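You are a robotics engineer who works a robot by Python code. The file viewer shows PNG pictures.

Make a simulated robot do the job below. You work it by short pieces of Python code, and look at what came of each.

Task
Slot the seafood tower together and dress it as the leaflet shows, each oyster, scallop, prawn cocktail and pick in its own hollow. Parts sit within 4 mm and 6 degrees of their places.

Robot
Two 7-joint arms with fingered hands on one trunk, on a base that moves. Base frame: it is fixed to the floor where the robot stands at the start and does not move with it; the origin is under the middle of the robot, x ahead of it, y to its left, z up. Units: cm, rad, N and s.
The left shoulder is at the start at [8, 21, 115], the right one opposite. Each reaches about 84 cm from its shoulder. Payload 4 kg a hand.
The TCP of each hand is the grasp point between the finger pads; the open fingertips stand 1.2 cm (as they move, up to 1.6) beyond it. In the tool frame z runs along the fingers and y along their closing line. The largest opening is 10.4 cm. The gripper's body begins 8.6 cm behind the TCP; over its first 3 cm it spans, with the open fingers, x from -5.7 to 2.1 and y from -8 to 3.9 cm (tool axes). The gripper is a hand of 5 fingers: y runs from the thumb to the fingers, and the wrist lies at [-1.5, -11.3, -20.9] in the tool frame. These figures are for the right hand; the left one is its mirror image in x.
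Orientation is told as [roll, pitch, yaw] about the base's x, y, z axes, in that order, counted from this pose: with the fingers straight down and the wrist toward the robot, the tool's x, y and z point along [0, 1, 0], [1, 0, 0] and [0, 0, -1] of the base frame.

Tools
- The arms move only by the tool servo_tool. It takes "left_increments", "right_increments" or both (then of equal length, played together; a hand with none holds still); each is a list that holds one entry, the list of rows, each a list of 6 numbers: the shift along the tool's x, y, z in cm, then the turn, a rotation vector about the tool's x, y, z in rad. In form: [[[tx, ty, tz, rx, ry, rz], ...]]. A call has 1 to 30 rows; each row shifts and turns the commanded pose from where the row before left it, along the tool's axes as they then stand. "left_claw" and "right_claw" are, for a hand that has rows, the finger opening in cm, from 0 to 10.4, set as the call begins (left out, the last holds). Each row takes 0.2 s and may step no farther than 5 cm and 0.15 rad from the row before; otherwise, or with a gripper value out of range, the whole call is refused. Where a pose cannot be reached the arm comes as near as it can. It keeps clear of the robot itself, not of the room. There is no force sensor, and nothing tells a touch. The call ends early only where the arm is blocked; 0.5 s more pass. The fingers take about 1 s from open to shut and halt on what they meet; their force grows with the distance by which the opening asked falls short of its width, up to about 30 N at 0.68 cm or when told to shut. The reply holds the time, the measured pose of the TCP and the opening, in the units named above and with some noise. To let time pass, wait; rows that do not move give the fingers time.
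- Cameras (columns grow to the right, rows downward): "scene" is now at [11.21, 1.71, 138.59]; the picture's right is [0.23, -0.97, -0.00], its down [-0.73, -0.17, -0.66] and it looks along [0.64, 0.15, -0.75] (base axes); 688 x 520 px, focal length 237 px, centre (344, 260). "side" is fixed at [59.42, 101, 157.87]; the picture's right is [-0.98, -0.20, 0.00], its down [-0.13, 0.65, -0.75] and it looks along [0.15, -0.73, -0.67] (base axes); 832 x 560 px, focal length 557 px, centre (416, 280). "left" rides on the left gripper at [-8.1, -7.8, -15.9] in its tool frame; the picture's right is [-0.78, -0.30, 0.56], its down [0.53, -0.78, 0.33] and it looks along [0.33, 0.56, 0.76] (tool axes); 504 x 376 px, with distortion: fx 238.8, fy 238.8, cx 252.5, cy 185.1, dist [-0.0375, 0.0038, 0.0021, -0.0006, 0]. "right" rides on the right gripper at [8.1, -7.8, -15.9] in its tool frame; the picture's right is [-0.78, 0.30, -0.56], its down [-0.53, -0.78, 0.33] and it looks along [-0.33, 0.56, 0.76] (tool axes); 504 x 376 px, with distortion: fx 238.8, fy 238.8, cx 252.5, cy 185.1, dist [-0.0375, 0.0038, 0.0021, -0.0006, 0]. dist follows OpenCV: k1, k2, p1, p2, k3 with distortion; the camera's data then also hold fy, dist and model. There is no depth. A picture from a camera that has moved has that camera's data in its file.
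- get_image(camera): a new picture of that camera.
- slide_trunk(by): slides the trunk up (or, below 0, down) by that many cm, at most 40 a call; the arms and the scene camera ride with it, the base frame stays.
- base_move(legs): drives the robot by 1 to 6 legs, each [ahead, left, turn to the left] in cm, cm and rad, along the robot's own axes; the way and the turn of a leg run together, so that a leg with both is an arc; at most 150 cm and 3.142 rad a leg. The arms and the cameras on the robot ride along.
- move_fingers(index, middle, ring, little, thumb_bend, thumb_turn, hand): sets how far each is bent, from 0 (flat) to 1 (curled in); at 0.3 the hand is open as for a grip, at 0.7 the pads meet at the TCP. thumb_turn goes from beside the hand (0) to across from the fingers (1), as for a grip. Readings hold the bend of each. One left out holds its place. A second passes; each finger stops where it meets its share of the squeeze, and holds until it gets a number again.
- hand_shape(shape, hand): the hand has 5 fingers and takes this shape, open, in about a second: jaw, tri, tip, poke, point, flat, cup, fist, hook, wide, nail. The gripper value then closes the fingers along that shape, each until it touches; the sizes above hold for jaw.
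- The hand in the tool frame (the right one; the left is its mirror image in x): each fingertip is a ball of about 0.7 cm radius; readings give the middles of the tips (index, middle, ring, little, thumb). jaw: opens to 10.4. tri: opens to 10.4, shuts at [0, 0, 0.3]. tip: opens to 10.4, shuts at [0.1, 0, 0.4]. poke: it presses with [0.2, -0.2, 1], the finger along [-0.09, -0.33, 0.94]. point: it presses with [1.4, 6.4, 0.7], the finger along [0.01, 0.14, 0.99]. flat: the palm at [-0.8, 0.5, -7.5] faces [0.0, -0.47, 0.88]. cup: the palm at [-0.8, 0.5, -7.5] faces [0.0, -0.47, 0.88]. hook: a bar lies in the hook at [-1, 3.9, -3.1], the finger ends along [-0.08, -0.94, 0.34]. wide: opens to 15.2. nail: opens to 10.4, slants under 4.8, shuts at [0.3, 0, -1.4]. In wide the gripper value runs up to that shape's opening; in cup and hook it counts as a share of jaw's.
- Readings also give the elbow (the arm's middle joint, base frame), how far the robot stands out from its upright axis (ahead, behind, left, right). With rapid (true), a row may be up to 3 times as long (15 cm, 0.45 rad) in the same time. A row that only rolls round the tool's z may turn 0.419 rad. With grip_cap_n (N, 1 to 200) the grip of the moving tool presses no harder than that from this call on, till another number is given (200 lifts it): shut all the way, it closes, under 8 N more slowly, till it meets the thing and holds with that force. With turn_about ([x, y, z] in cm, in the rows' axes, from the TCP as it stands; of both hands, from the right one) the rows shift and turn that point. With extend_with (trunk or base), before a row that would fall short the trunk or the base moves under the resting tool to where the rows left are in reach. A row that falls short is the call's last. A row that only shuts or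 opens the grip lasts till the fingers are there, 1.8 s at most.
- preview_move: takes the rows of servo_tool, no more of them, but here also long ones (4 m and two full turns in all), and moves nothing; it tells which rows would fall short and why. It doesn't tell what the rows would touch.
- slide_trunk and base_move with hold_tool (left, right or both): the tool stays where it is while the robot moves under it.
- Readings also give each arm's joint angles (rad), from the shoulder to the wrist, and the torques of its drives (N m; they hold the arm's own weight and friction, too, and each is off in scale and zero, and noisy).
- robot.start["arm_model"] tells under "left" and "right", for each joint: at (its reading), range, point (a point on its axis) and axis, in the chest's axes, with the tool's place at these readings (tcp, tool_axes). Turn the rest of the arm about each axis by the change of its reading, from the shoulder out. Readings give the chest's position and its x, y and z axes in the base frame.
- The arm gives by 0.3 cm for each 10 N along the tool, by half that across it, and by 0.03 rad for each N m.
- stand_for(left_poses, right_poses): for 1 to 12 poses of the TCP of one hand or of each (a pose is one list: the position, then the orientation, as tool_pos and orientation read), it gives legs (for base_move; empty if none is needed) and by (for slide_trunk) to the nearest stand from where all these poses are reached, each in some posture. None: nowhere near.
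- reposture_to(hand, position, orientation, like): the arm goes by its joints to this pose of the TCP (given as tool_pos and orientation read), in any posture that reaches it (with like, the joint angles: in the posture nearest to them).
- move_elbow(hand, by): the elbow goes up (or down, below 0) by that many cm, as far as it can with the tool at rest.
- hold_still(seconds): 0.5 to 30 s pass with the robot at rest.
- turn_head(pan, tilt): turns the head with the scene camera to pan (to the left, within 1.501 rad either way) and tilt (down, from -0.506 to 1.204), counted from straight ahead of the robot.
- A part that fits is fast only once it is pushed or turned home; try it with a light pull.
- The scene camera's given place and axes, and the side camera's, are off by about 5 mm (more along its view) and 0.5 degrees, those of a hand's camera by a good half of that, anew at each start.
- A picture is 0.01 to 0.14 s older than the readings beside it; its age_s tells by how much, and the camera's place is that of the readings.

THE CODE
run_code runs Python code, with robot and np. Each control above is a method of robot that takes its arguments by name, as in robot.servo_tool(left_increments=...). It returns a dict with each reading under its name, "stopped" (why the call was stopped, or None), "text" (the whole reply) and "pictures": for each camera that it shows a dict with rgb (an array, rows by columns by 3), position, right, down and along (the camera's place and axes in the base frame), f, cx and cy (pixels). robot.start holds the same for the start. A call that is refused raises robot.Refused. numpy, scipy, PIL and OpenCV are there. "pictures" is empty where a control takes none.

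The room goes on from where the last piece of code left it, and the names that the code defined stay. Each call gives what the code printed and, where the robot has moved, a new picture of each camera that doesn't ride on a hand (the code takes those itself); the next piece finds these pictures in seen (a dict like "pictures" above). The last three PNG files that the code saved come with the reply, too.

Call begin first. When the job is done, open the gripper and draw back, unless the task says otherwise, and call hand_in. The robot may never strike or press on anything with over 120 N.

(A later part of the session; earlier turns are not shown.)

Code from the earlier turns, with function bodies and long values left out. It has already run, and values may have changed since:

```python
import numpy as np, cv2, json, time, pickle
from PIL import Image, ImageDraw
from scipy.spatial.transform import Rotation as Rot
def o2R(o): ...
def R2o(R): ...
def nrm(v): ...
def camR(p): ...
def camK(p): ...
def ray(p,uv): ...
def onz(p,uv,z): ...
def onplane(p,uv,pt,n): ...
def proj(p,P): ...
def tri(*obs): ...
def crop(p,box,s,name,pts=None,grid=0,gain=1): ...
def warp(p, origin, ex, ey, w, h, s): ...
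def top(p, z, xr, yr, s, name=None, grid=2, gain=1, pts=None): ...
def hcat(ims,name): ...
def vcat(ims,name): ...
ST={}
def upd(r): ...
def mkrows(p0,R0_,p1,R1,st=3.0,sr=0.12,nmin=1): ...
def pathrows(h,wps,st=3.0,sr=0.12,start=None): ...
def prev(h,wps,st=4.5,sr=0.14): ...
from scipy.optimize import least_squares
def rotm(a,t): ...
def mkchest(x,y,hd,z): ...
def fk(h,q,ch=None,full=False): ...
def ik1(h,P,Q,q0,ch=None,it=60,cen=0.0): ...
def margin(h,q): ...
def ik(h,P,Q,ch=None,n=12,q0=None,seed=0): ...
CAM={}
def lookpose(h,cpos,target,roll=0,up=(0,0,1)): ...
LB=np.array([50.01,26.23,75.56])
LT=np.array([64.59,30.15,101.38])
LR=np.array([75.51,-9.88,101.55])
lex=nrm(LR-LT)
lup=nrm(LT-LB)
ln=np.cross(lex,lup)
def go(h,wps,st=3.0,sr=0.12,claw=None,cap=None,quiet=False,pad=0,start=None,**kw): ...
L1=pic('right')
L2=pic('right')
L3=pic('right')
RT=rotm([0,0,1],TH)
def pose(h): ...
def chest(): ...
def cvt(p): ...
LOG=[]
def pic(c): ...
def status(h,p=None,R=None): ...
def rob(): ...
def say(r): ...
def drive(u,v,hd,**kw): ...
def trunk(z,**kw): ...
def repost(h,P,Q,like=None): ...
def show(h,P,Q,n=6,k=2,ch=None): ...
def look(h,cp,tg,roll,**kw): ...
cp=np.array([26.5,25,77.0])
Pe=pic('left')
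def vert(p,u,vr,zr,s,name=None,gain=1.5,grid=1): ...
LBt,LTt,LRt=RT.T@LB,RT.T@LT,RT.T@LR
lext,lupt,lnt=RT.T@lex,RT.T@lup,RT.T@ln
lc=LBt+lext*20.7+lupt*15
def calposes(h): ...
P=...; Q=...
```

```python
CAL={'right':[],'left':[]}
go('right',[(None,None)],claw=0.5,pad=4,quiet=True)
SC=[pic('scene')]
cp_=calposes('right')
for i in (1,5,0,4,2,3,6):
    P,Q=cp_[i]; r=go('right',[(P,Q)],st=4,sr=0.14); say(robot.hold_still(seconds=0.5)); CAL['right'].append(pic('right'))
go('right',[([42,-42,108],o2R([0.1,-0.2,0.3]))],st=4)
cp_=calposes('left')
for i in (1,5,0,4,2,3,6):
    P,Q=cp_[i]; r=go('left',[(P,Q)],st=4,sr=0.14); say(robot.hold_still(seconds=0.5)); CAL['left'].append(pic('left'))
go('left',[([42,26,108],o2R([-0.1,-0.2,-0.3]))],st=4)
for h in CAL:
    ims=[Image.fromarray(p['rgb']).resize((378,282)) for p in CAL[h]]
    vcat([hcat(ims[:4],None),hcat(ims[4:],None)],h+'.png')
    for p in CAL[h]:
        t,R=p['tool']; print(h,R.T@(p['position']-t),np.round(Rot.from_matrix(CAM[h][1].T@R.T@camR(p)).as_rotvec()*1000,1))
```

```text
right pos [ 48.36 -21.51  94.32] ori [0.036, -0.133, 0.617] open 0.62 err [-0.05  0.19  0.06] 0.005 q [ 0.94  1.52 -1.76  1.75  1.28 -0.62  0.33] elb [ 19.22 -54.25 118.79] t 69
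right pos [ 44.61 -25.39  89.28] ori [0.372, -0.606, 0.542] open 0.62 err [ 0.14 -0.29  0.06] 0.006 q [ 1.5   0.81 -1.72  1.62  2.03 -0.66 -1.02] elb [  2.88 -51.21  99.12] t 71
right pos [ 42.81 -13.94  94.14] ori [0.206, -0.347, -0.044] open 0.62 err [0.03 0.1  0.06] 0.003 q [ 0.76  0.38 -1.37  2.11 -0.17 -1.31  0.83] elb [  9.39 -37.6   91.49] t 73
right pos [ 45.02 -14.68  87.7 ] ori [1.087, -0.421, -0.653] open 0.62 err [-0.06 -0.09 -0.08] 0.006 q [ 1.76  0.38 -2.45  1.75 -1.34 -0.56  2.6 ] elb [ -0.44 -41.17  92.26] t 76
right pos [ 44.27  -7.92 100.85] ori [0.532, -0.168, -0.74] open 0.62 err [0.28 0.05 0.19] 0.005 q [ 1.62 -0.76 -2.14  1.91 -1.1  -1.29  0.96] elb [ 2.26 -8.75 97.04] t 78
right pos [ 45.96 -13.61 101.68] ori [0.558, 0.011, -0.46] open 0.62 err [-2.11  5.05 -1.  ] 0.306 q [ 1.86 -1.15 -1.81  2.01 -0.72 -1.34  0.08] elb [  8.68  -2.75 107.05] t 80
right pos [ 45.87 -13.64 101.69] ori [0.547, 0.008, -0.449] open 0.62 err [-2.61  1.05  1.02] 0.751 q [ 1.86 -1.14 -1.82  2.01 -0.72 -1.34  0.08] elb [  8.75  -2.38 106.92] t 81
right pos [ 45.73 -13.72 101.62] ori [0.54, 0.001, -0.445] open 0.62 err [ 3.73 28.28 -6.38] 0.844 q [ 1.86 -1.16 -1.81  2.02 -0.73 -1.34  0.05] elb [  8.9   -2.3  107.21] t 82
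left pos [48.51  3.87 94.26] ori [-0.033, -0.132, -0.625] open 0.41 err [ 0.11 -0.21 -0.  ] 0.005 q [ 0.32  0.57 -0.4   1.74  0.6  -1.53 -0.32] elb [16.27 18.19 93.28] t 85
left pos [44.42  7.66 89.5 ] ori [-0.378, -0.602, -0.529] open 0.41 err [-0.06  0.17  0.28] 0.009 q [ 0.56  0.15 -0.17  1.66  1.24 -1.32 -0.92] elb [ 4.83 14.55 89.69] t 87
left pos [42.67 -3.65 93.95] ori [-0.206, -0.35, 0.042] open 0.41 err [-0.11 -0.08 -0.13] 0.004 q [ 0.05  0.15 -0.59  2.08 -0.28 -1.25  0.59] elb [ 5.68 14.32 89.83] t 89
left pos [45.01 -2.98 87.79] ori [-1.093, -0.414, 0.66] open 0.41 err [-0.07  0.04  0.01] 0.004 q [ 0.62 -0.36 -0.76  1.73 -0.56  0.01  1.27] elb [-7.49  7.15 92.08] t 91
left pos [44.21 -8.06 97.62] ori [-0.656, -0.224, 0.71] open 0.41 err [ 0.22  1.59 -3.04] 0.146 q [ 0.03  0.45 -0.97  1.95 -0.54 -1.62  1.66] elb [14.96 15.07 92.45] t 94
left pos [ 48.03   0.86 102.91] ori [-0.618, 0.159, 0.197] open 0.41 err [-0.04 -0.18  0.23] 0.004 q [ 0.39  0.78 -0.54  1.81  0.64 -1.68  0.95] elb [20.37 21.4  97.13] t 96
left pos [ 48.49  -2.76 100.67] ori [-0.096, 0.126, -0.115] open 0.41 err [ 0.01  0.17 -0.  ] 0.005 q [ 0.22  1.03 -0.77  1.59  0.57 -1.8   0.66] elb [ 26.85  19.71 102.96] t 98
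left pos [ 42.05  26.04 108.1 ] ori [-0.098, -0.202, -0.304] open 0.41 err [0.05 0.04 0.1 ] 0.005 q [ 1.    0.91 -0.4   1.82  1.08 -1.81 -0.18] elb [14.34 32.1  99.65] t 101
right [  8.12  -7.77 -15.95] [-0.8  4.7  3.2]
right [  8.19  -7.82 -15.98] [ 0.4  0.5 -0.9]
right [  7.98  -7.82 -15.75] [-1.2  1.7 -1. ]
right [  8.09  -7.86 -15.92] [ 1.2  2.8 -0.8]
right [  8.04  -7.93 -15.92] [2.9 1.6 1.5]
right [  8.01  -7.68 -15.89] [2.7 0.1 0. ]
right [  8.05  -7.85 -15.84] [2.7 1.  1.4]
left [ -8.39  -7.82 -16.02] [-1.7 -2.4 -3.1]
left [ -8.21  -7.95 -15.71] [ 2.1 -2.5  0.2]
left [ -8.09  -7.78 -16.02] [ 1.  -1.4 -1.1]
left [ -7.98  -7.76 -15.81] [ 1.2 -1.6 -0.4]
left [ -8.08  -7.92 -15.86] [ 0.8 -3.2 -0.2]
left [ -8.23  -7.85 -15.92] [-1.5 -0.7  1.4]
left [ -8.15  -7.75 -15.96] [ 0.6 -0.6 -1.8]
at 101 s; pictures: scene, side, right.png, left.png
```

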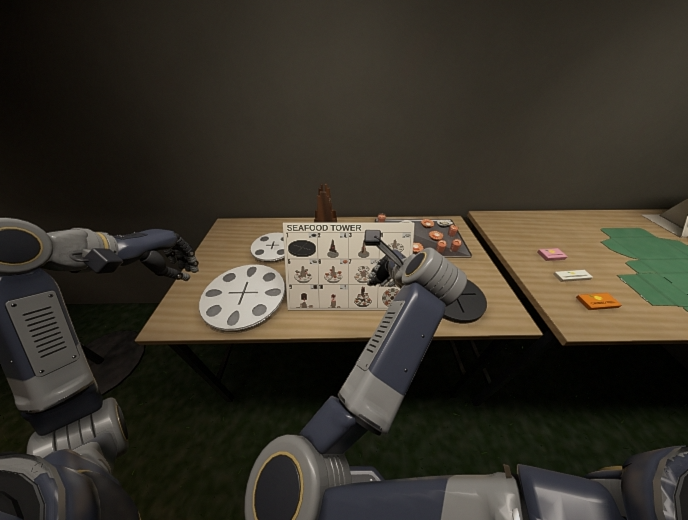

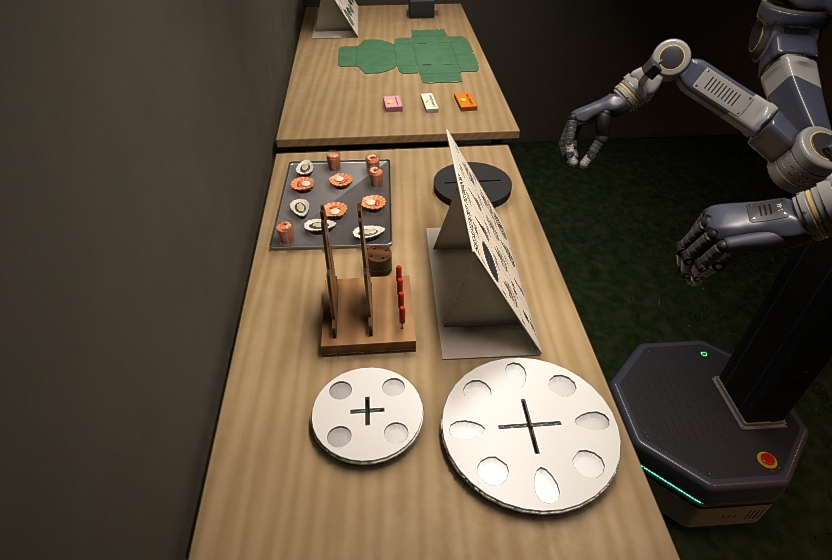

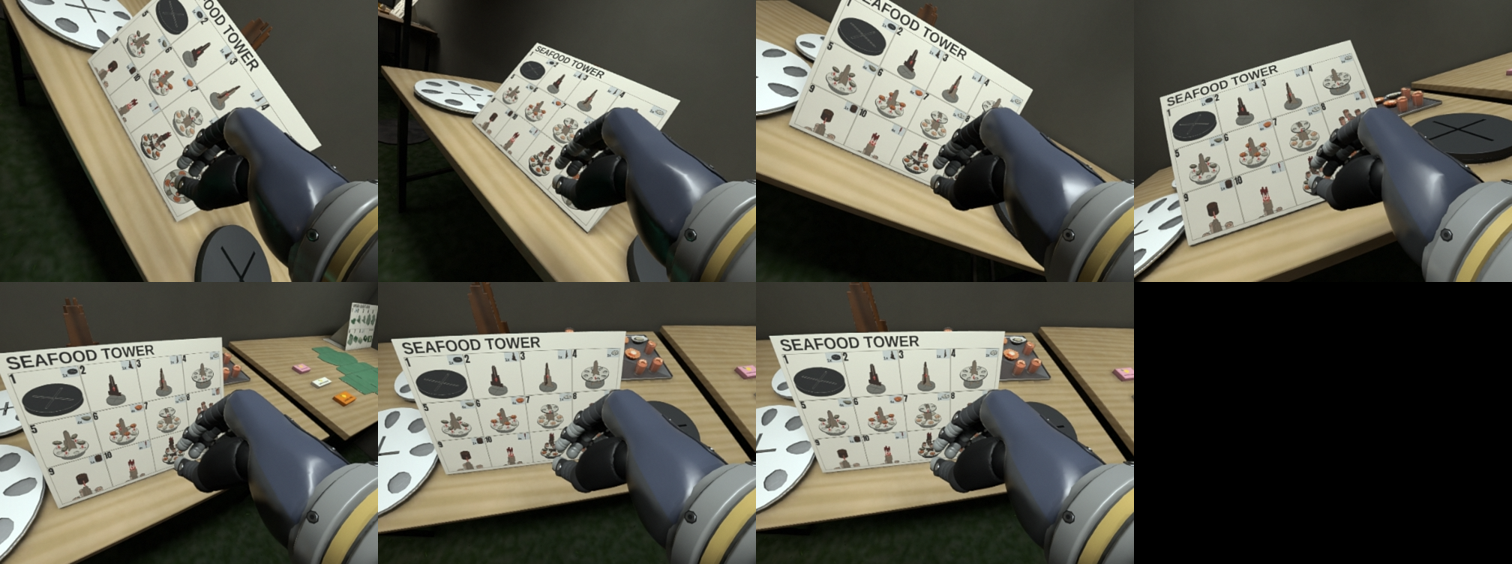

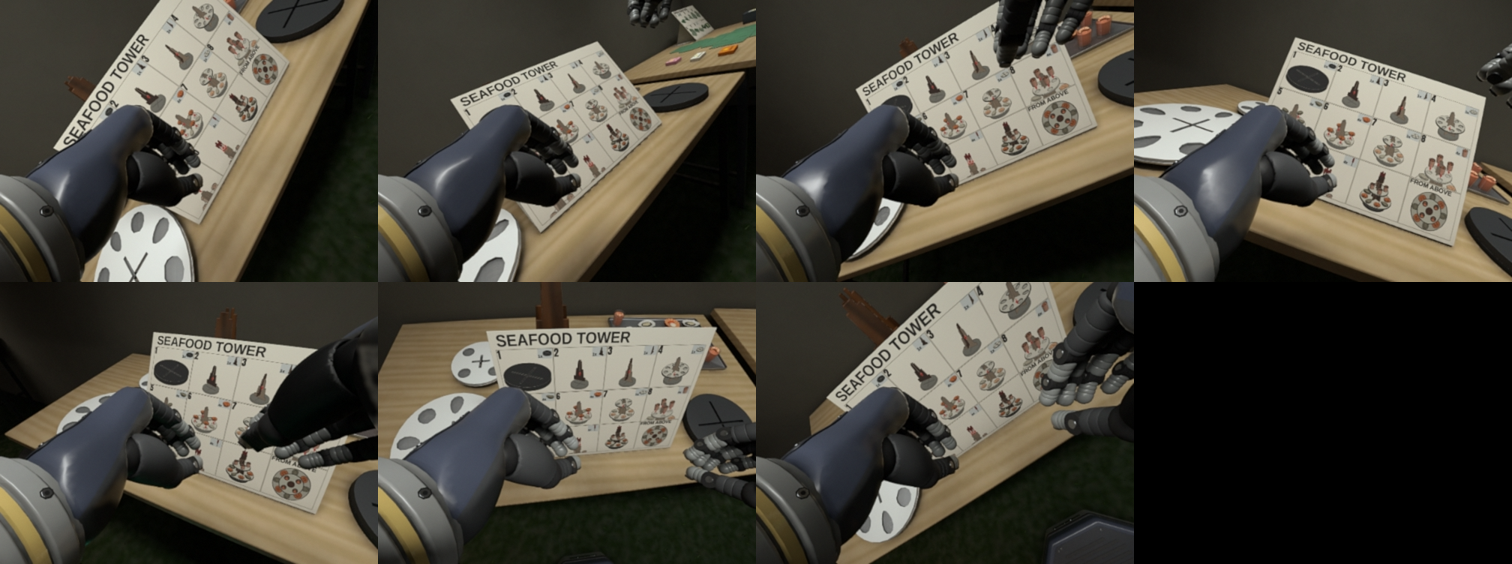

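```python
open('/workdir/t.py','a').write('''
class Short(Exception): pass
_known=('time_s','left_','right_','trunk travel','robot x','stands out','chest ','head pan','left joints allow','right joints allow')
def extra(r):
    return '\\n'.join(l for l in r['text'].split('\\n') if l.strip() and not l.startswith(_known))
def say(r):
    upd(r); t=extra(r)
    if t: print('>>',t)
    return r
def go(h,wps,st=3.0,sr=0.12,claw=None,cap=None,quiet=False,pad=0,start=None,tol=0.9,**kw):
    rows,p,R=pathrows(h,wps,st,sr,start); rows+=[[0.]*6]*pad
    first=True
    while rows:
        a={h+'_increments':[rows[:30]]}; rows=rows[30:]
        if claw is not None and first: a[h+'_claw']=float(claw)
        if cap is not None and first: a['grip_cap_n']=cap
        first=False
        r=say(robot.servo_tool(**a,**kw))
        if r.get('stopped') or 'short' in r['text']: break
    q,Q=pose(h); e=np.linalg.norm(q-p); ea=np.linalg.norm(Rot.from_matrix(R.T@Q).as_rotvec())
    bad=r.get('stopped') or e>tol or ea>0.05*tol/0.9
    if not quiet or bad: status(h,p,R)
    if bad: raise Short('fell short')
    return r
''')
exec(open('/workdir/t.py').read().replace('LOG=[]',''))
trunk(132)
drive(-12,-8,0)
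qn=np.array([1.2,1.4,-1.3,1.7,1.6,-1.1,0.1])
P=np.array([38,-36,120.]);Q=o2R([0.1,-0.2,0.3]); s=ik('right',P,Q,q0=qn,n=1); print(s)
repost('right',P,Q,like=s[0][1])
say(robot.move_elbow(hand='left',by=15)); status('left')
```

```text
robot [ -4.81  -7.98   0.01 131.9 ]
robot [-12.22  -8.02   0.01 131.92]
[(np.float64(0.5757838512767259), array([ 1.29,  1.28, -1.1 ,  1.84,  1.37, -1.24,  0.16]), array([  1.99, -56.72, 122.75]), True)]
Traceback (most recent call last):
  File "code22", line 32, in <module>
    repost('right',P,Q,like=s[0][1])
    ~~~~~~^^^^^^^^^^^^^^^^^^^^^^^^^^
Refused: it found no way there; nothing moved
at 105 s; pictures: scene, side
```

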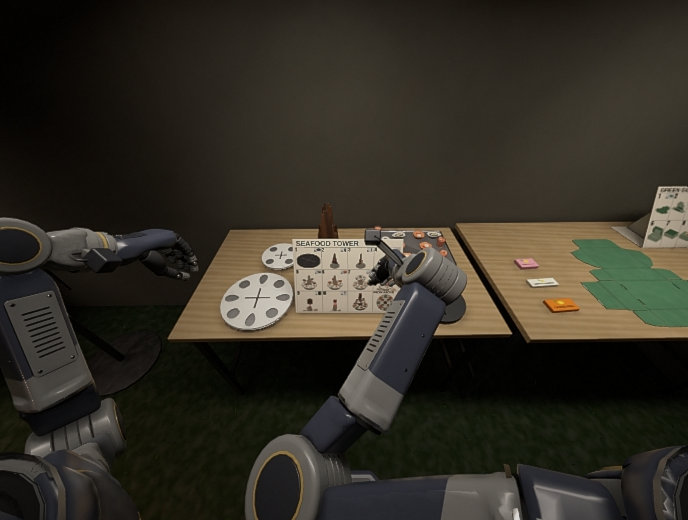

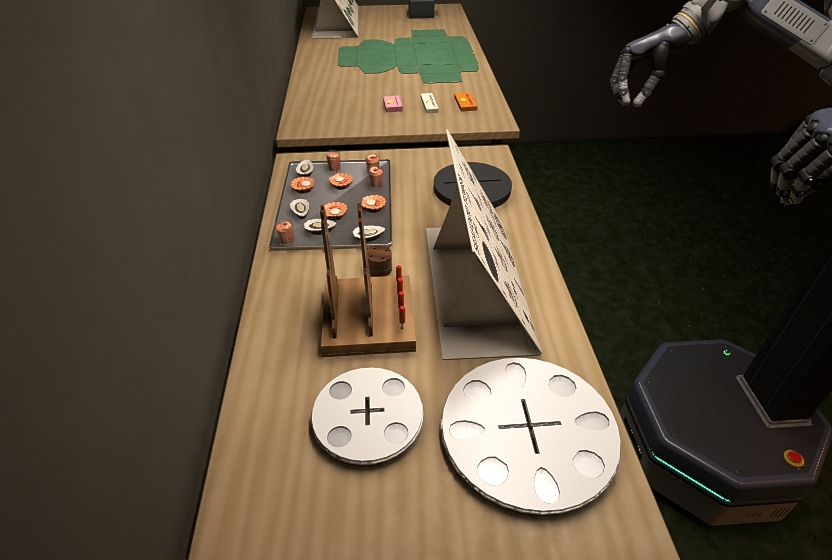

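```python
qa=np.array(ST['right_joint angles']); qb=s[0][1]
for t in np.linspace(0,1,9):
    q=qa+(qb-qa)*t; P_,Q_,pts,_=fk('right',q,full=True); print(round(t,2),P_,R2o(Q_),pts[3],pts[5])
```

```text
0.0 [ 38.22 -13.81 114.17] [ 0.54 -0.   -0.44] [  1.46  -2.06 119.59] [ 22.73 -19.82 131.28]
0.12 [ 36.56 -13.22 106.54] [ 0.47 -0.   -0.32] [ -1.51  -6.49 112.07] [ 22.35 -19.94 124.48]
0.25 [ 34.56 -15.57 100.16] [ 0.41  0.01 -0.22] [ -4.08 -13.17 106.33] [ 21.56 -22.58 118.88]
0.38 [ 33.06 -20.27  96.08] [ 0.35  0.02 -0.14] [ -5.78 -21.45 102.89] [ 20.94 -27.2  115.42]
0.5 [ 32.64 -26.22  95.05] [ 0.3   0.01 -0.08] [ -6.28 -30.5  102.04] [ 20.88 -32.88 114.71]
0.62 [ 33.44 -32.05  97.35] [ 0.25 -0.02 -0.02] [ -5.5  -39.4  103.88] [ 21.53 -38.46 117.  ]
0.75 [ 35.16 -36.33 102.81] [ 0.2  -0.07  0.06] [ -3.6  -47.22 108.23] [ 22.7  -42.75 122.1 ]
0.88 [ 37.03 -37.87 110.73] [ 0.16 -0.14  0.16] [ -0.92 -53.18 114.71] [ 23.92 -44.78 129.42]
1.0 [ 38. -36. 120.] [ 0.1 -0.2  0.3] [  1.99 -56.72 122.75] [ 24.52 -43.92 138.01]
at 105 s; pictures: none, as the robot has not moved
```

```python
for t in (0.5,1.0):
    q=qa+(qb-qa)*t; P_,Q_=fk('right',q); repost('right',P_,Q_,like=q)
say(robot.move_elbow(hand='left',by=15)); status('left')
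```

```text
right pos [ 32.63 -26.17  95.07] ori [0.302, 0.012, -0.089] open 0.62 err [-0.    0.05  0.02] 0.008 q [ 1.58 -0.01 -1.42  1.95  0.28 -1.32  0.04] elb [ -6.01 -28.68 102.1 ] t 108
right pos [ 38.1  -36.06 119.81] ori [0.104, -0.2, 0.297] open 0.62 err [0.01 0.02 0.04] 0.004 q [ 1.28  1.23 -1.05  1.86  1.33 -1.29  0.16] elb [  2.33 -56.33 121.24] t 112
left pos [ 34.85  25.81 120.48] ori [-0.099, -0.201, -0.303] open 0.41 q [ 1.53  1.42 -1.21  1.82  1.65 -1.11 -0.04] elb [ -5.3   42.31 127.06] t 113
at 113 s; pictures: scene, side
```

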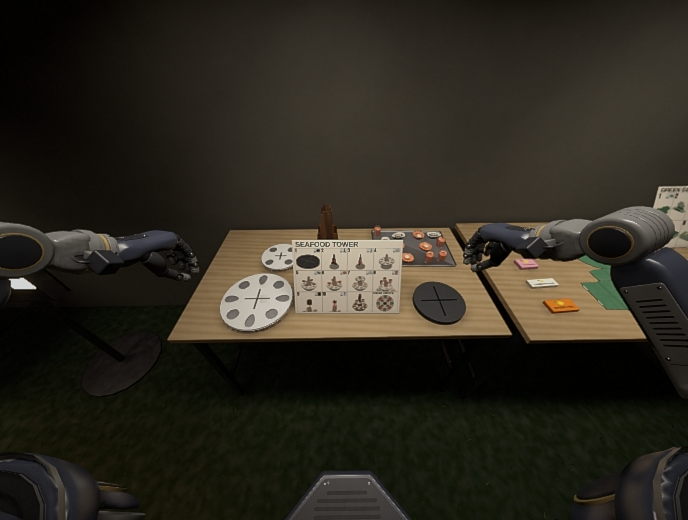

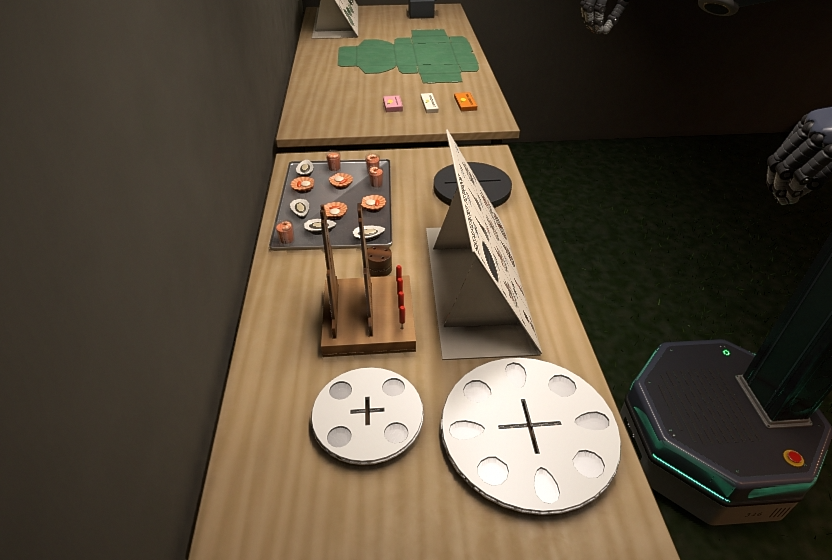

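```python
def handmask(p):
    m=np.ones(p['rgb'].shape[:2],np.uint8)
    if p.get('cam') in('left','right'):
        poly=np.array([[228,250],[232,200],[268,160],[300,135],[350,135],[470,230],[504,230],[504,376],[350,376],[320,290],[270,290]])
        if p['cam']=='left': poly=np.c_[504-poly[:,0],poly[:,1]]
        cv2.fillPoly(m,[poly],0)
    return m
s_=16
def rect(p):
    g=dict(p); a=warp(p,LTt,lext,-lupt,41.5,30,s_)
    g['rgb']=handmask(p)*255; m=warp(g,LTt,lext,-lupt,41.5,30,s_)
    return cv2.cvtColor(a,cv2.COLOR_RGB2GRAY).astype(np.float32),m>250
for L_,nm in((L1,1),(L2,2),(L3,3)): pass
views=CAL['right'][:6]+CAL['left']+[SC[0]]
# older right pictures (open hand) only for the parts that were free
RE=[rect(p) for p in views]
# reference: median of aligned views
def local(a,b,x,y,w=40,sr=12):
    T=a[y-w:y+w,x-w:x+w]; S=b[y-w-sr:y+w+sr,x-w-sr:x+w+sr]
    if T.shape!=(2*w,2*w) or S.shape!=(2*w+2*sr,2*w+2*sr): return None
    r=cv2.matchTemplate(S,T,cv2.TM_CCOEFF_NORMED); j,i=np.unravel_index(r.argmax(),r.shape)
    if not(0<i<2*sr and 0<j<2*sr) or r.max()<0.85: return None
    dx=0.5*(r[j,i-1]-r[j,i+1])/(r[j,i-1]-2*r[j,i]+r[j,i+1]); dy=0.5*(r[j-1,i]-r[j+1,i])/(r[j-1,i]-2*r[j,i]+r[j+1,i])
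    return x+i-sr+dx,y+j-sr+dy
OBS=[];PT=[]
for y in range(56,430,34):
  for x in range(56,612,34):
    ok=[k for k,(a,m) in enumerate(RE) if m[y-52:y+52,x-52:x+52].all()]
    best=[]
    for k0 in ok[:5]:
        a=cv2.GaussianBlur(RE[k0][0],(0,0),1.5)
        if a[y-40:y+40,x-40:x+40].std()<15: continue
        o=[(k,local(a,cv2.GaussianBlur(RE[k][0],(0,0),1.5),x,y)) for k in ok]; o=[t for t in o if t[1]]
        if len(o)>len(best): best=o
    if len(best)>=4:
        for k,(xx,yy) in best:
            X=LTt+lext*(xx)/s_-lupt*(yy)/s_; OBS.append((k,len(PT),proj(views[k],X)[0]))
        PT.append([x/s_,y/s_])
print(len(PT),len(OBS),np.bincount([o[0] for o in OBS]))
def corr(p,d):
    g=dict(p); C=camR(p); g['position']=np.array(p['position'])+C@d[:3]; C=C@Rot.from_rotvec(d[3:6]).as_matrix()
    g['right'],g['down'],g['along']=C.T; return g
ki=np.array([o[0] for o in OBS]);pi=np.array([o[1] for o in OBS]);uv=np.array([o[2] for o in OBS]);PT=np.array(PT)
cidx={'right':0,'left':1,'scene':2}
def res(x,pv=False):
    D=x[:18].reshape(3,6); pl=x[18:21]; q=PT+x[21:].reshape(-1,2)
    X=LTt+np.outer(q[:,0],lext)-np.outer(q[:,1],lupt)+np.outer(pl[0]+pl[1]*(q[:,0]-20)+pl[2]*(q[:,1]-15),lnt)
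    r=np.zeros_like(uv)
    for k,p in enumerate(views):
        m=ki==k
        if m.any(): r[m]=proj(corr(p,D[cidx[p['cam']]]),X[pi[m]])-uv[m]
    if pv: return r
    return np.r_[r.ravel(),(D[:,:3]/0.4*0.3).ravel(),(D[:,3:]/0.007*0.3).ravel()]
x0=np.zeros(21+2*len(PT)); print('before',res(x0,True).std())
so=least_squares(res,x0,loss='soft_l1',f_scale=0.3,x_scale='jac',max_nfev=30)
r=res(so.x,True); print(r.std(),so.x[:18].reshape(3,6)*[1,1,1,1000,1000,1000],so.x[18:21])
for k in range(len(views)): print(k,views[k]['cam'],(ki==k).sum(),r[ki==k].mean(0),r[ki==k].std(0))
```

```text
181 1556 [ 92 100 111 131 131 124  91 101  88 133  64 124  85 181]
before 1.0237436045277628
0.39667155402030296 [[ -0.15  -0.27  -0.35  -7.19   9.47  -8.74]
 [  0.45   0.21  -0.2   -1.97  -8.44 -10.36]
 [ -0.18  -0.03  -0.01   2.73  -1.64   1.41]] [-0.08  0.   -0.01]
0 right 92 [-0.56  0.25] [0.14 0.15]
1 right 100 [0.23 0.05] [0.12 0.13]
2 right 111 [ 0.41 -0.97] [0.19 0.16]
3 right 131 [-0.06 -0.15] [0.16 0.11]
4 right 131 [-0.21 -0.02] [0.13 0.12]
5 right 124 [0.1  0.47] [0.08 0.09]
6 left 91 [-0.23 -0.19] [0.12 0.07]
7 left 101 [0.1  0.07] [0.13 0.08]
8 left 88 [0.23 0.53] [0.21 0.11]
9 left 133 [0.15 0.05] [0.23 0.11]
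10 left 64 [ 0.09 -0.85] [0.21 0.28]
11 left 124 [-1.03 -0.11] [0.28 0.08]
12 left 85 [0.23 0.14] [0.13 0.09]
13 scene 181 [ 0. -0.] [0.09 0.07]
at 113 s; pictures: none, as the robot has not moved
```

```python
def setpose(p,t,C):
    g=dict(p); g['position']=np.array(t); g['right'],g['down'],g['along']=C.T; return g
MN={}
for h in('left','right'):
    ps=[p for p in LOG if p['cam']==h and p['st']['time_s']>28]
    ts=np.array([p['tool'][1].T@(p['position']-p['tool'][0]) for p in ps]); Rs=Rot.from_matrix([p['tool'][1].T@camR(p) for p in ps])
    MN[h]=(ts.mean(0),Rs.mean().as_matrix()); print(h,len(ps),ts.mean(0),ts.std(0),(Rs.mean().inv()*Rs).as_rotvec().std(0)*1000)
def variants(p):
    h=p['cam']; t,R=p['tool']; a=(p['position'],camR(p)); b=(t+R@MN[h][0],R@MN[h][1])
    st=p['st']; t2,R2=fk(h,st[h+'_joint angles'],(RT.T@np.array(st['chest position']),RT.T@np.array(st['chest axes']).T))
    c=(t2+R2@MN[h][0],R2@MN[h][1]); return a,b,c
def mix(p,w):
    if p['cam']=='scene': return p
    V=variants(p); t=sum(wi*v[0] for wi,v in zip(w,V)); C=Rot.from_matrix([v[1] for v in V]).mean(weights=w).as_matrix(); return setpose(p,t,C)
v0=views[:]
for w in ([1,0,0],[0,1,0],[0,0,1],[.5,.5,0],[.34,.33,.33]):
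    views=[mix(p,w) for p in v0]
    so=least_squares(res,x0,loss='soft_l1',f_scale=0.5,x_scale='jac',max_nfev=12); r=res(so.x,True)
    print(w,r.std()); print(so.x[:12].reshape(2,6)*[1,1,1,1000,1000,1000],so.x[18:21])
views=v0
for p in v0[:13]:
    a,b,c=variants(p); print(p['cam'],b[0]-a[0],c[0]-a[0],Rot.from_matrix(b[1]@a[1].T).as_rotvec()*1000,Rot.from_matrix(c[1]@a[1].T).as_rotvec()*1000)
```

```text
left 12 [ -8.16  -7.84 -15.88] [0.1  0.06 0.1 ] [1.22 1.11 1.57]
right 7 [  8.07  -7.82 -15.89] [0.07 0.07 0.07] [1.61 1.45 1.46]
[1, 0, 0] 0.39212280742187594
[[ -0.13  -0.31  -0.36  -7.74   9.2   -9.26]
 [  0.46   0.21  -0.22  -1.84  -8.84 -10.87]] [-0.08  0.   -0.01]
[0, 1, 0] 0.31757832398138225
[[ 0.29 -0.01 -0.41 -0.47 -1.42  2.69]
 [-0.14 -0.25 -0.29 -9.45  2.57  7.19]] [-0.06 -0.   -0.01]
[0, 0, 1] 0.4451385754553974
[[  0.1   -0.48  -0.71 -10.18   3.58  -4.86]
 [  0.17   0.25  -0.58  -0.8   -5.11  -1.9 ]] [ 0.15 -0.01 -0.01]
[0.5, 0.5, 0] 0.2464942849968735
[[ 0.09 -0.16 -0.38 -3.99  3.81 -3.41]
 [ 0.13 -0.04 -0.26 -6.16 -2.53 -2.03]] [-0.07 -0.   -0.01]
[0.34, 0.33, 0.33] 0.22692072964995252
[[ 0.1  -0.31 -0.51 -6.95  3.6  -4.02]
 [ 0.13  0.04 -0.37 -4.61 -3.32 -2.08]] [ 0.   -0.   -0.01]
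right [-0.01 -0.06 -0.07] [-0.38  0.03  0.1 ] [0.2  1.12 4.28] [-3.57 -2.75  0.35]
right [ 0.1  -0.04 -0.1 ] [-0.15  0.21  0.23] [ 1.42 -0.57 -1.38] [-0.4  -4.79 -1.26]
right [-0.05  0.06  0.15] [-0.21  0.13  0.11] [ 1.4 -2.4  0.2] [ 0.49 -4.5  -2.91]
right [ 0.05 -0.02 -0.01] [-0.25  0.17  0.07] [ 1.52 -0.3   0.47] [-2.06 -3.31 -1.8 ]
right [ 0.11 -0.05  0.01] [-0.32  0.02  0.1 ] [0.09 2.02 0.36] [ 1.98 -1.74  0.35]
right [-0.1   0.1   0.03] [-0.3   0.31  0.2 ] [-0.86  1.66 -1.42] [-2.75 -1.01  1.48]
left [ 0.13  0.18 -0.14] [-0.15  0.18 -0.02] [-0.24 -1.35 -3.03] [-2.99 -4.26 -0.06]
left [0.07 0.09 0.18] [-0.11  0.08  0.06] [-0.36  1.69  0.51] [-1.52 -0.4  -0.2 ]
left [-0.01 -0.11 -0.14] [-0.35  0.18 -0.16] [ 0.44 -0.14  0.46] [-1.1  -4.02 -0.96]
left [-0.1  -0.11  0.15] [-0.35  0.15  0.22] [-0.43  0.46  0.51] [-1.97 -3.51  0.95]
left [0.08 0.   0.08] [-0.11  0.06  0.19] [-1.19 -0.63 -0.37] [ 0.88 -3.52  1.19]
left [-0.    0.03 -0.07] [-0.12  0.23  0.1 ] [-0.11 -2.27  2.89] [-1.78 -3.15  2.84]
left [-0.1  -0.01 -0.07] [-0.19  0.09  0.14] [ 1.39 -0.9  -0.38] [ 0.16 -1.51 -0.48]
at 113 s; pictures: none, as the robot has not moved
```

```python
open('/workdir/v.py','w').write('''
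from scipy.ndimage import map_coordinates, gaussian_filter
def corr(p,d):
    g=dict(p); C=camR(p); g['position']=np.array(p['position'])+C@d[:3]; C=C@Rot.from_rotvec(d[3:6]).as_matrix()
    g['right'],g['down'],g['along']=C.T; return g
def setpose(p,t,C):
    g=dict(p); g['position']=np.array(t); g['right'],g['down'],g['along']=C.T; return g
def fkst(h,st):
    t,R=fk(h,st[h+'_joint angles'],(RT.T@np.array(st['chest position']),RT.T@np.array(st['chest axes']).T))
    Rc=RT.T@np.array(st['chest axes']).T
    return t+Rc@FKO[:3], Rot.from_rotvec(Rc@FKO[3:]).as_matrix()@R
def fix(p):
    # best pose of a picture: mean of the sources, then the mounting correction
    h=p['cam']
    if 'raw' not in p: p['raw']=(np.array(p['position']),camR(p))
    t,C=p['raw']
    if h in('left','right'):
        st=p['st']; b=(RT.T@np.array(st[h+'_tool_pos']),RT.T@o2R(st[h+'_orientation'])); c=fkst(h,st)
        Ra=C@MN[h][1].T
        R=Rot.from_matrix([Ra,b[1],c[1]]).mean(weights=[.4,.4,.2]).as_matrix()
        t=.4*t+.4*(b[0]+b[1]@MN[h][0])+.2*(c[0]+c[1]@MN[h][0]); C=R@MN[h][1]
        p['tool']=(t-R@MN[h][0],R)
    p['nom']=(t,C)
    g=corr(setpose(p,t,C),DC[h])
    for k in('position','right','down','along'): p[k]=g[k]
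    return p
def pic(c):
    r=robot.get_image(camera=c); p=cvt(r['pictures'][c]); p['cam']=c; p['st']=dict(ST)
    LOG.append(p); p['id']=len(LOG)-1
    return fix(p)
def picn(c,n=3):
    p=pic(c); a=p['rgb'].astype(float)
    for i in range(n-1): a+=robot.get_image(camera=c)['pictures'][c]['rgb']
    p['rgb']=np.round(a/n).astype(np.uint8); return p
def best(h):
    r=robot.get_image(camera=h); p=cvt(r['pictures'][h]); p['cam']=h; p['st']=dict(ST); return fix(p)['tool']
def seg(a,b,n,out=None,pol=0,m=0.12):
    a=np.array(a,float);b=np.array(b,float); t=np.linspace(m,1-m,n)[:,None]
    P=a+(b-a)*t; T=np.tile(nrm(b-a),(n,1)); O=np.tile(np.zeros(3) if out is None else np.array(out,float),(n,1))
    return np.c_[P,T,O,np.full(n,pol)]
def arc(c,r,n,pol=0,a0=0,a1=2*np.pi):
    a=np.linspace(a0,a1,n,endpoint=False)+(a1-a0)/n/2; O=np.c_[np.cos(a),np.sin(a),0*a]
    return np.c_[np.array(c)+r*O,np.c_[-np.sin(a),np.cos(a),0*a],O,np.full(n,pol)]
def xf(E,t,R):
    E=E.copy(); E[:,:3]=E[:,:3]@R.T+t; E[:,3:6]=E[:,3:6]@R.T; E[:,6:9]=E[:,6:9]@R.T; return E
def HM(p):
    if 'mask' in p: return p['mask']
    m=np.ones(p['rgb'].shape[:2],np.uint8)
    if p.get('cam') in('left','right'):
        h=p['cam']; poly=np.array([[232,200],[248,165],[300,138],[345,138],[465,235],[504,235],[504,376],[375,376],[335,290],[260,290],[228,250]])
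        if p['st'][h+'_opening']>3: poly=np.array([[255,205],[248,165],[300,138],[345,138],[465,235],[504,235],[504,376],[375,376],[335,290],[255,310],[220,328],[202,315],[215,275],[262,230]])
        if h=='left': poly=np.c_[504-poly[:,0],poly[:,1]]
        cv2.fillPoly(m,[poly],0)
    return m
def gray(p,ch=None):
    a=p['rgb'].astype(float); a=a@(np.array([.3,.5,.2]) if ch is None else np.array(ch,float)); return gaussian_filter(a,0.5)
def measure(p,E,w,thr=3,ch=None):
    g=gray(p,ch); q=proj(p,E[:,:3]); t=proj(p,E[:,:3]+0.05*E[:,3:6])-q; t/=np.linalg.norm(t,axis=1)[:,None]+1e-9
    n=np.c_[-t[:,1],t[:,0]]; o=proj(p,E[:,:3]+0.05*E[:,6:9])-q; sg=np.where((o*n).sum(1)<0,-1,1); n*=sg[:,None]
    s=np.arange(-w-1,w+1.01,0.25); pr=0
    for k in(-1,0,1):
        X=q[:,None,:]+s[None,:,None]*n[:,None,:]+k*t[:,None,:]; pr=pr+map_coordinates(g,[X[...,1],X[...,0]],order=3,mode='nearest')/3
    d=(pr[:,4:]-pr[:,:-4]); sc=s[2:-2]; pol=E[:,9]
    d=np.where(pol[:,None]==0,np.abs(d),d*pol[:,None])
    pk=np.zeros_like(d,bool); pk[:,1:-1]=(d[:,1:-1]>=d[:,2:])&(d[:,1:-1]>d[:,:-2])
    sco=np.where(pk,d*np.exp(-0.5*(sc/(w*1.0))**2),-1); i=np.clip(sco.argmax(1),1,d.shape[1]-2); k=np.arange(len(E))
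    a,b,c=d[k,i-1],d[k,i],d[k,i+1]; off=sc[i]+0.25*np.clip(0.5*(a-c)/(a-2*b+c-1e-9),-1,1)
    H,W=g.shape; ins=(q[:,0]>4)&(q[:,0]<W-5)&(q[:,1]>4)&(q[:,1]<H-5)
    qi=np.clip(q.astype(int),0,[W-1,H-1]); ok=ins&(b>thr)&(sco.max(1)>0)&(HM(p)[qi[:,1],qi[:,0]]>0)
    return q+off[:,None]*n,n,ok
def efit(fn,x0,views,ws=(5,3,2),thr=3,prior=None,camfn=None,ch=None,verbose=True,fs=0.4):
    # fn(x,k) -> edges seen in view k ; camfn(x,k) -> camera of view k
    x=np.array(x0,float); cf=(lambda x,k:views[k]) if camfn is None else camfn
    for w in ws:
        M=[measure(cf(x,k),fn(x,k),w,thr,ch) for k in range(len(views))]
        def rs(x,lst=False):
            o=[((proj(cf(x,k),fn(x,k)[:,:3])-M[k][0])*M[k][1]).sum(1)[M[k][2]] for k in range(len(views))]
            if lst: return o
            return np.concatenate(o+([prior(x)] if prior else []))
        so=least_squares(rs,x,loss='cauchy' if w<=3 else 'soft_l1',f_scale=fs,x_scale='jac',max_nfev=30); x=so.x
    o=rs(x,True)
    if verbose: print('fit n',[len(a) for a in o],'mad',np.array([np.median(np.abs(a)) if len(a) else 0 for a in o]))
    efit.M=M; efit.J=so.jac; efit.r=o
    return x
def over(p,E,s=4,pad=15,name=None,gain=1.3,box=None,M=None):
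    q=proj(p,E[:,:3]); H,W=p['rgb'].shape[:2]
    if box is None:
        v=q[(q[:,0]>-50)&(q[:,0]<W+50)&(q[:,1]>-50)&(q[:,1]<H+50)]
        box=(max(0,v[:,0].min()-pad),max(0,v[:,1].min()-pad),min(W,v[:,0].max()+pad),min(H,v[:,1].max()+pad))
    im=crop(p,box,s,None,gain=gain); d=ImageDraw.Draw(im)
    for u,v in q:
        X=(u-int(box[0])+.5)*s;Y=(v-int(box[1])+.5)*s; d.rectangle([X-.5,Y-.5,X+.5,Y+.5],fill=(0,255,0))
    if name: im.save(name)
    return im
def look(h,cp,tg,roll,**kw):
    P,Q=lookpose(h,np.array(cp,float),np.array(tg,float),roll); go(h,[(P,Q)],pad=2,**kw); return pic(h)
''')
FKO=np.array([0.22,-0.14,-0.09,0.001,0.003,0.0])
DC={'right':np.array([0.09,-0.2,-0.42,-.005,.0037,-.0036]),'left':np.array([0.13,0,-0.3,-.0055,-.0028,-.002]),'scene':np.zeros(6),'side':np.zeros(6)}
exec(open('/workdir/v.py').read())
for p in LOG: fix(p)
drive(10,-35,0)
trunk(124)
bc=np.array([60.5,-47,77.5])
for cp,tg,roll in (([52,-44,106],[62,-54,77],-0.6),([56,-58,104],[66,-52,77],-0.6),([42,-47,100],[61,-53,77],-0.3),([58,-46,112],[63,-55,77],-1.2)):
    P,Q=lookpose('right',np.array(cp,float),np.array(tg,float),roll); show('right',P,Q,n=1)
```

```text
robot [  9.66 -34.4    0.01 132.14]
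robot [  9.64 -34.31   0.01 124.01]
[ 54.71 -49.27  87.45] [ 0.31  0.14 -0.59] m0.56 q[ 1.14  0.54 -1.64  1.94  0.15 -1.45  1.37] e[ 22.25 -69.97  98.35]*
[ 61.04 -57.09  85.21] [0.32 0.19 0.74] m0.76 q[ 0.89  1.   -1.36  1.13  1.46 -1.24 -0.5 ] e[ 31.84 -75.73 107.51]*
[ 51.22 -50.78  83.27] [ 0.46 -0.12 -0.36] m0.18 q[ 1.45  0.95 -2.38  1.97 -0.29 -0.82  1.96] e[ 19.36 -80.37 107.84]*
[ 57.11 -51.03  93.21] [ 0.18  0.38 -0.34] m0.67 q[ 0.9   1.28 -1.62  1.73  1.09 -1.33  1.29] e[ 34.09 -78.77 115.71]*
at 118 s; pictures: scene, side
```

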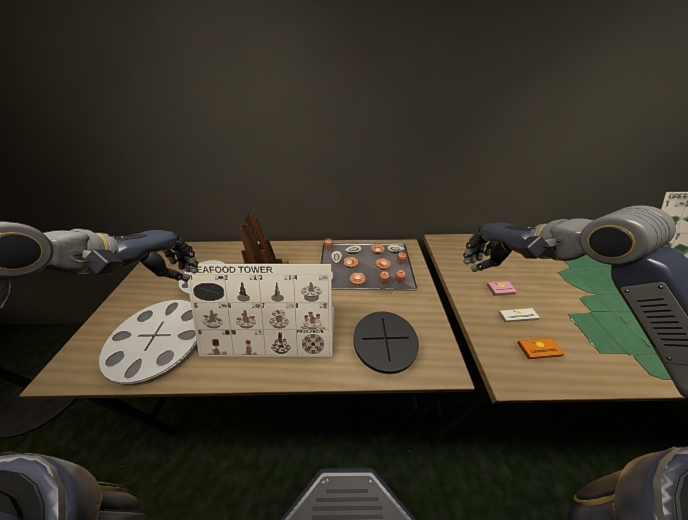

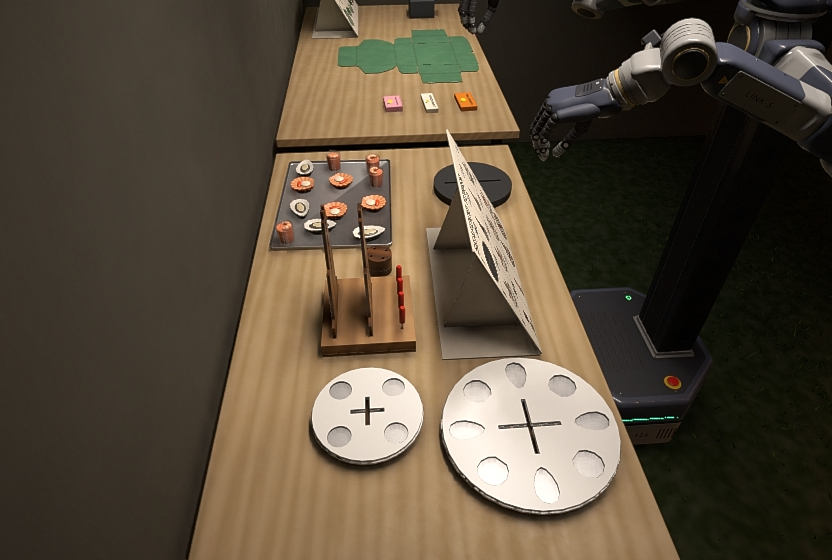

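```python
BV=[]
for P,o in (([58,-57,95],[0.1,0.1,0.0]),([57,-56,85],[0.25,0.1,-0.1]),([64,-57,85],[0.3,0.2,0.7]),([68,-53,88],[0.3,0.25,1.2]),([60,-58,86],[0.0,-0.25,0.5]),([54,-54,85],[0.5,-0.1,-0.2]),([60,-55,104],[0.3,0.2,0.2])):
    go('right',[(P,o2R(o))],st=4,sr=0.14,pad=2); BV.append(picn('right',2))
ims=[crop(p,None,0.75,None,gain=1.5) for p in BV]; vcat([hcat(ims[:4],None),hcat(ims[4:],None)],'a.png')
top(BV[1],77.5,(48,73),(-60,-34),36,'b.png',gain=2)
```

```text
right pos [ 58.2  -56.87  94.59] ori [0.102, 0.099, -0.001] open 0.62 err [ 0.2   0.13 -0.41] 0.003 q [ 1.14  1.   -1.45  1.87  0.8  -1.33  0.67] elb [ 26.11 -78.94 107.67] t 120
right pos [ 57.12 -56.    84.93] ori [0.247, 0.102, -0.099] open 0.62 err [ 0.12  0.   -0.07] 0.004 q [ 1.33  0.74 -1.66  1.76  0.63 -1.07  0.65] elb [ 20.44 -75.43 102.18] t 121
right pos [ 63.82 -57.07  85.36] ori [0.304, 0.194, 0.701] open 0.62 err [-0.18 -0.07  0.36] 0.007 q [ 0.82  1.06 -1.39  1.04  1.51 -1.19 -0.48] elb [ 33.88 -75.71 109.21] t 123
right pos [ 67.94 -52.89  88.06] ori [0.299, 0.255, 1.203] open 0.62 err [-0.06  0.11  0.06] 0.006 q [ 0.37  1.24 -1.29  0.5   1.64 -1.45 -1.01] elb [ 43.14 -66.74 114.31] t 124
right pos [ 59.87 -57.94  86.02] ori [-0.003, -0.248, 0.498] open 0.62 err [-0.13  0.06  0.02] 0.004 q [ 1.5   0.71 -1.67  1.68  1.02 -0.74 -0.41] elb [ 17.34 -75.15 101.5 ] t 126
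right pos [ 54.13 -54.04  84.84] ori [0.508, -0.102, -0.195] open 0.62 err [ 0.13 -0.04 -0.16] 0.010 q [ 1.86  0.65 -2.09  1.88  0.58 -0.64  0.64] elb [ 10.62 -72.97 101.05] t 128
right pos [ 60.   -54.89 104.02] ori [0.298, 0.204, 0.192] open 0.62 err [0.   0.11 0.02] 0.009 q [ 1.02  1.32 -1.28  1.65  1.39 -1.36  0.51] elb [ 31.76 -80.77 116.03] t 130
at 130 s; pictures: scene, side, a.png, b.png
```

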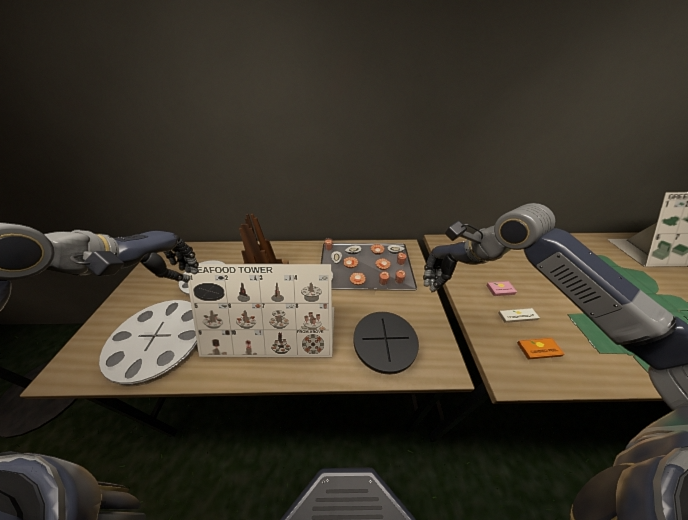

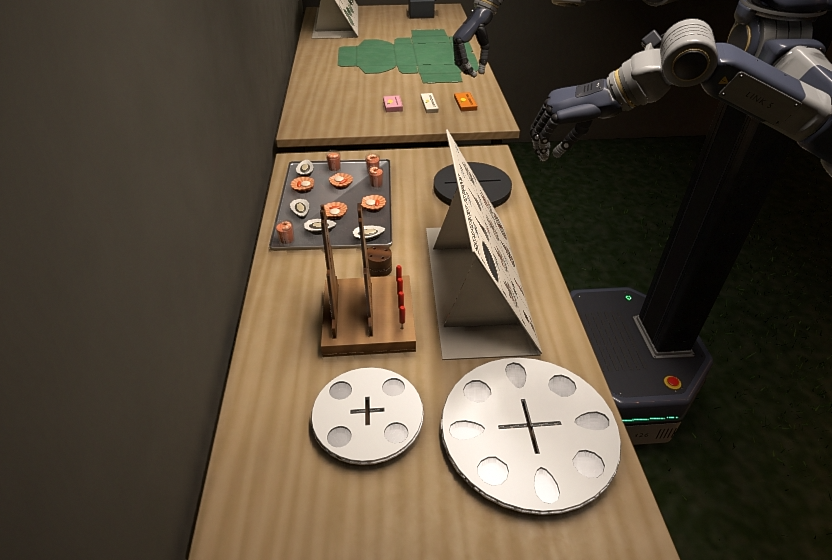

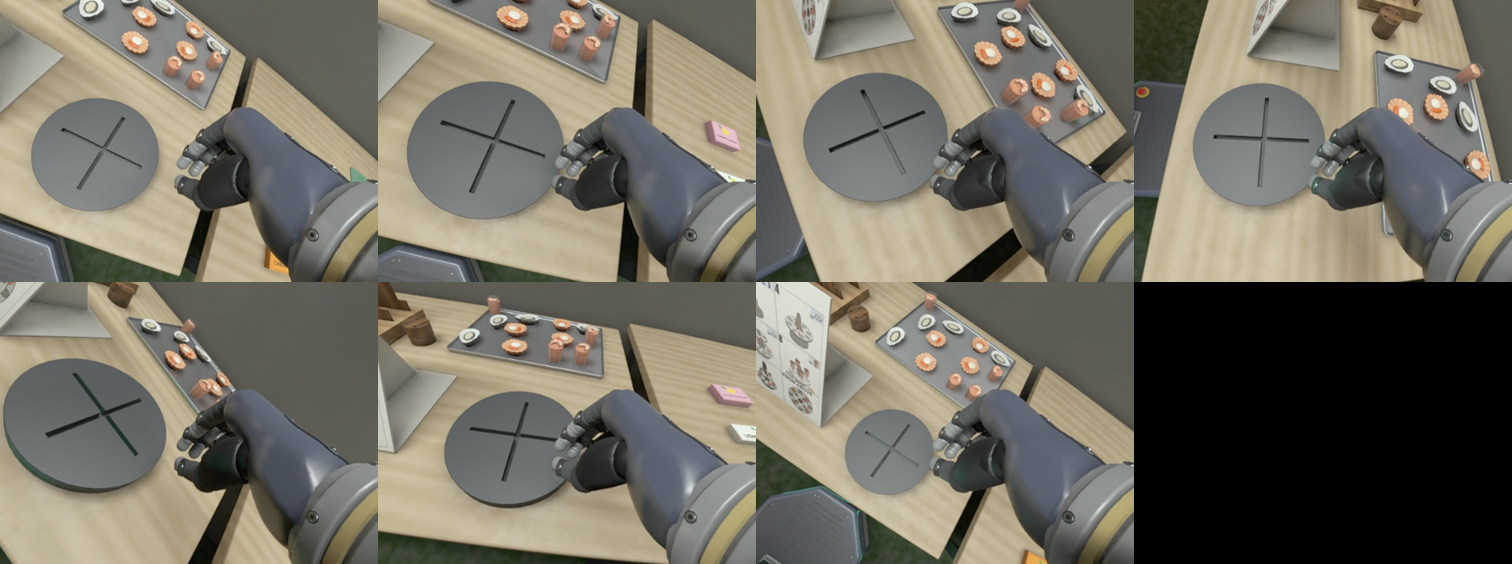

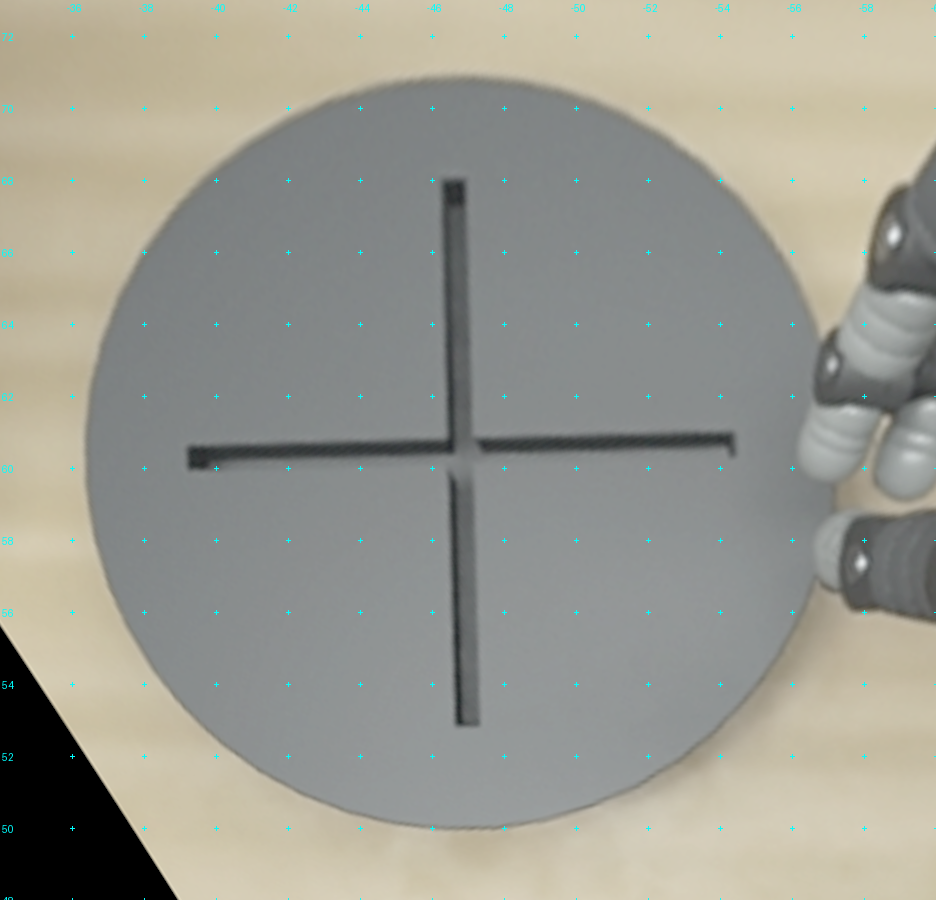

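```python
def Rz(a): return rotm([0,0,1],a)
def crossE(L,w,pol=-1,n=8,z=0,inner=0.5):
    E=[]
    for k in range(4):
        e=np.vstack([seg([w/2+inner,w/2,z],[L/2,w/2,z],n,[0,-1,0],pol,.06),seg([w/2+inner,-w/2,z],[L/2,-w/2,z],n,[0,1,0],pol,.06),seg([L/2,-w/2,z],[L/2,w/2,z],2,[-1,0,0],pol,.4)])
        E.append(xf(e,0,Rz(k*np.pi/2)))
    return np.vstack(E)
def baseE(x,cam=None):
    rim=arc([0,0,0],x[4],48,1)
    if cam is not None:
        d=np.array(cam)-np.array(BASE0[:3]); vis=(xf(rim,0,Rz(BASE0[3]))[:,6:9]@d)<x[4]*0+10.5
        rim=rim[vis]
    return xf(np.vstack([rim,crossE(x[5],x[6])]),x[:3],Rz(x[3]))
BASE0=[60.45,-46.8,77.5,0.026,10.5,15.2,0.65]
xb=efit(lambda x,k:baseE(x,BV[k]['position']),BASE0,BV,ws=(4,2.5,2)); print(np.round(xb,3))
nV=len(BV)
def camfn(x,k):
    p=BV[k]; return corr(corr(setpose(p,*p['nom']),x[13+6*k:19+6*k]),x[7:13])
def prior(x):
    n=x[13:].reshape(-1,6); return np.r_[(n[:,:3]/0.04).ravel(),(n[:,3:]/0.0009).ravel(),x[7:10]/0.35,x[10:13]/0.006]*0.3
xx=efit(lambda x,k:baseE(x,BV[k]['position']),np.r_[xb,DC['right'],np.zeros(6*nV)],BV,ws=(2,2),camfn=camfn,prior=prior)
print(np.round(xx[:7],3),xx[7:13]*[1,1,1,1e3,1e3,1e3]); print(xx[13:].reshape(-1,6)*[1,1,1,1e3,1e3,1e3])
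hcat([over(camfn(xx,k),baseE(xx,BV[k]['position']),3,gain=1.8) for k in (2,4)],'a.png')
MB=efit.M
```

```text
fit n [120, 105, 108, 111, 106, 92, 113] mad [0.15 0.2  0.47 0.13 0.32 0.19 0.57]
[ 60.51 -46.77  77.29   0.03  10.57  15.35   0.7 ]
fit n [120, 110, 108, 111, 106, 92, 112] mad [0.1  0.12 0.17 0.11 0.14 0.1  0.12]
[ 60.55 -46.78  77.32   0.03  10.57  15.35   0.71] [ 0.27  0.08 -0.31  5.84 -1.79 -4.42]
[[ 0.01  0.02 -0.01 -0.03 -0.05 -0.07]
 [-0.04 -0.03  0.02  0.04 -0.23  0.21]
 [-0.07 -0.    0.01  0.29 -0.77 -0.37]
 [ 0.02  0.01  0.01  0.01 -0.43 -1.05]
 [ 0.01  0.   -0.03 -0.18  1.09  0.34]
 [-0.   -0.01 -0.11 -0.22  0.16  0.6 ]
 [ 0.02  0.    0.02  0.19  0.45 -0.08]]
at 130 s; pictures: a.png
```

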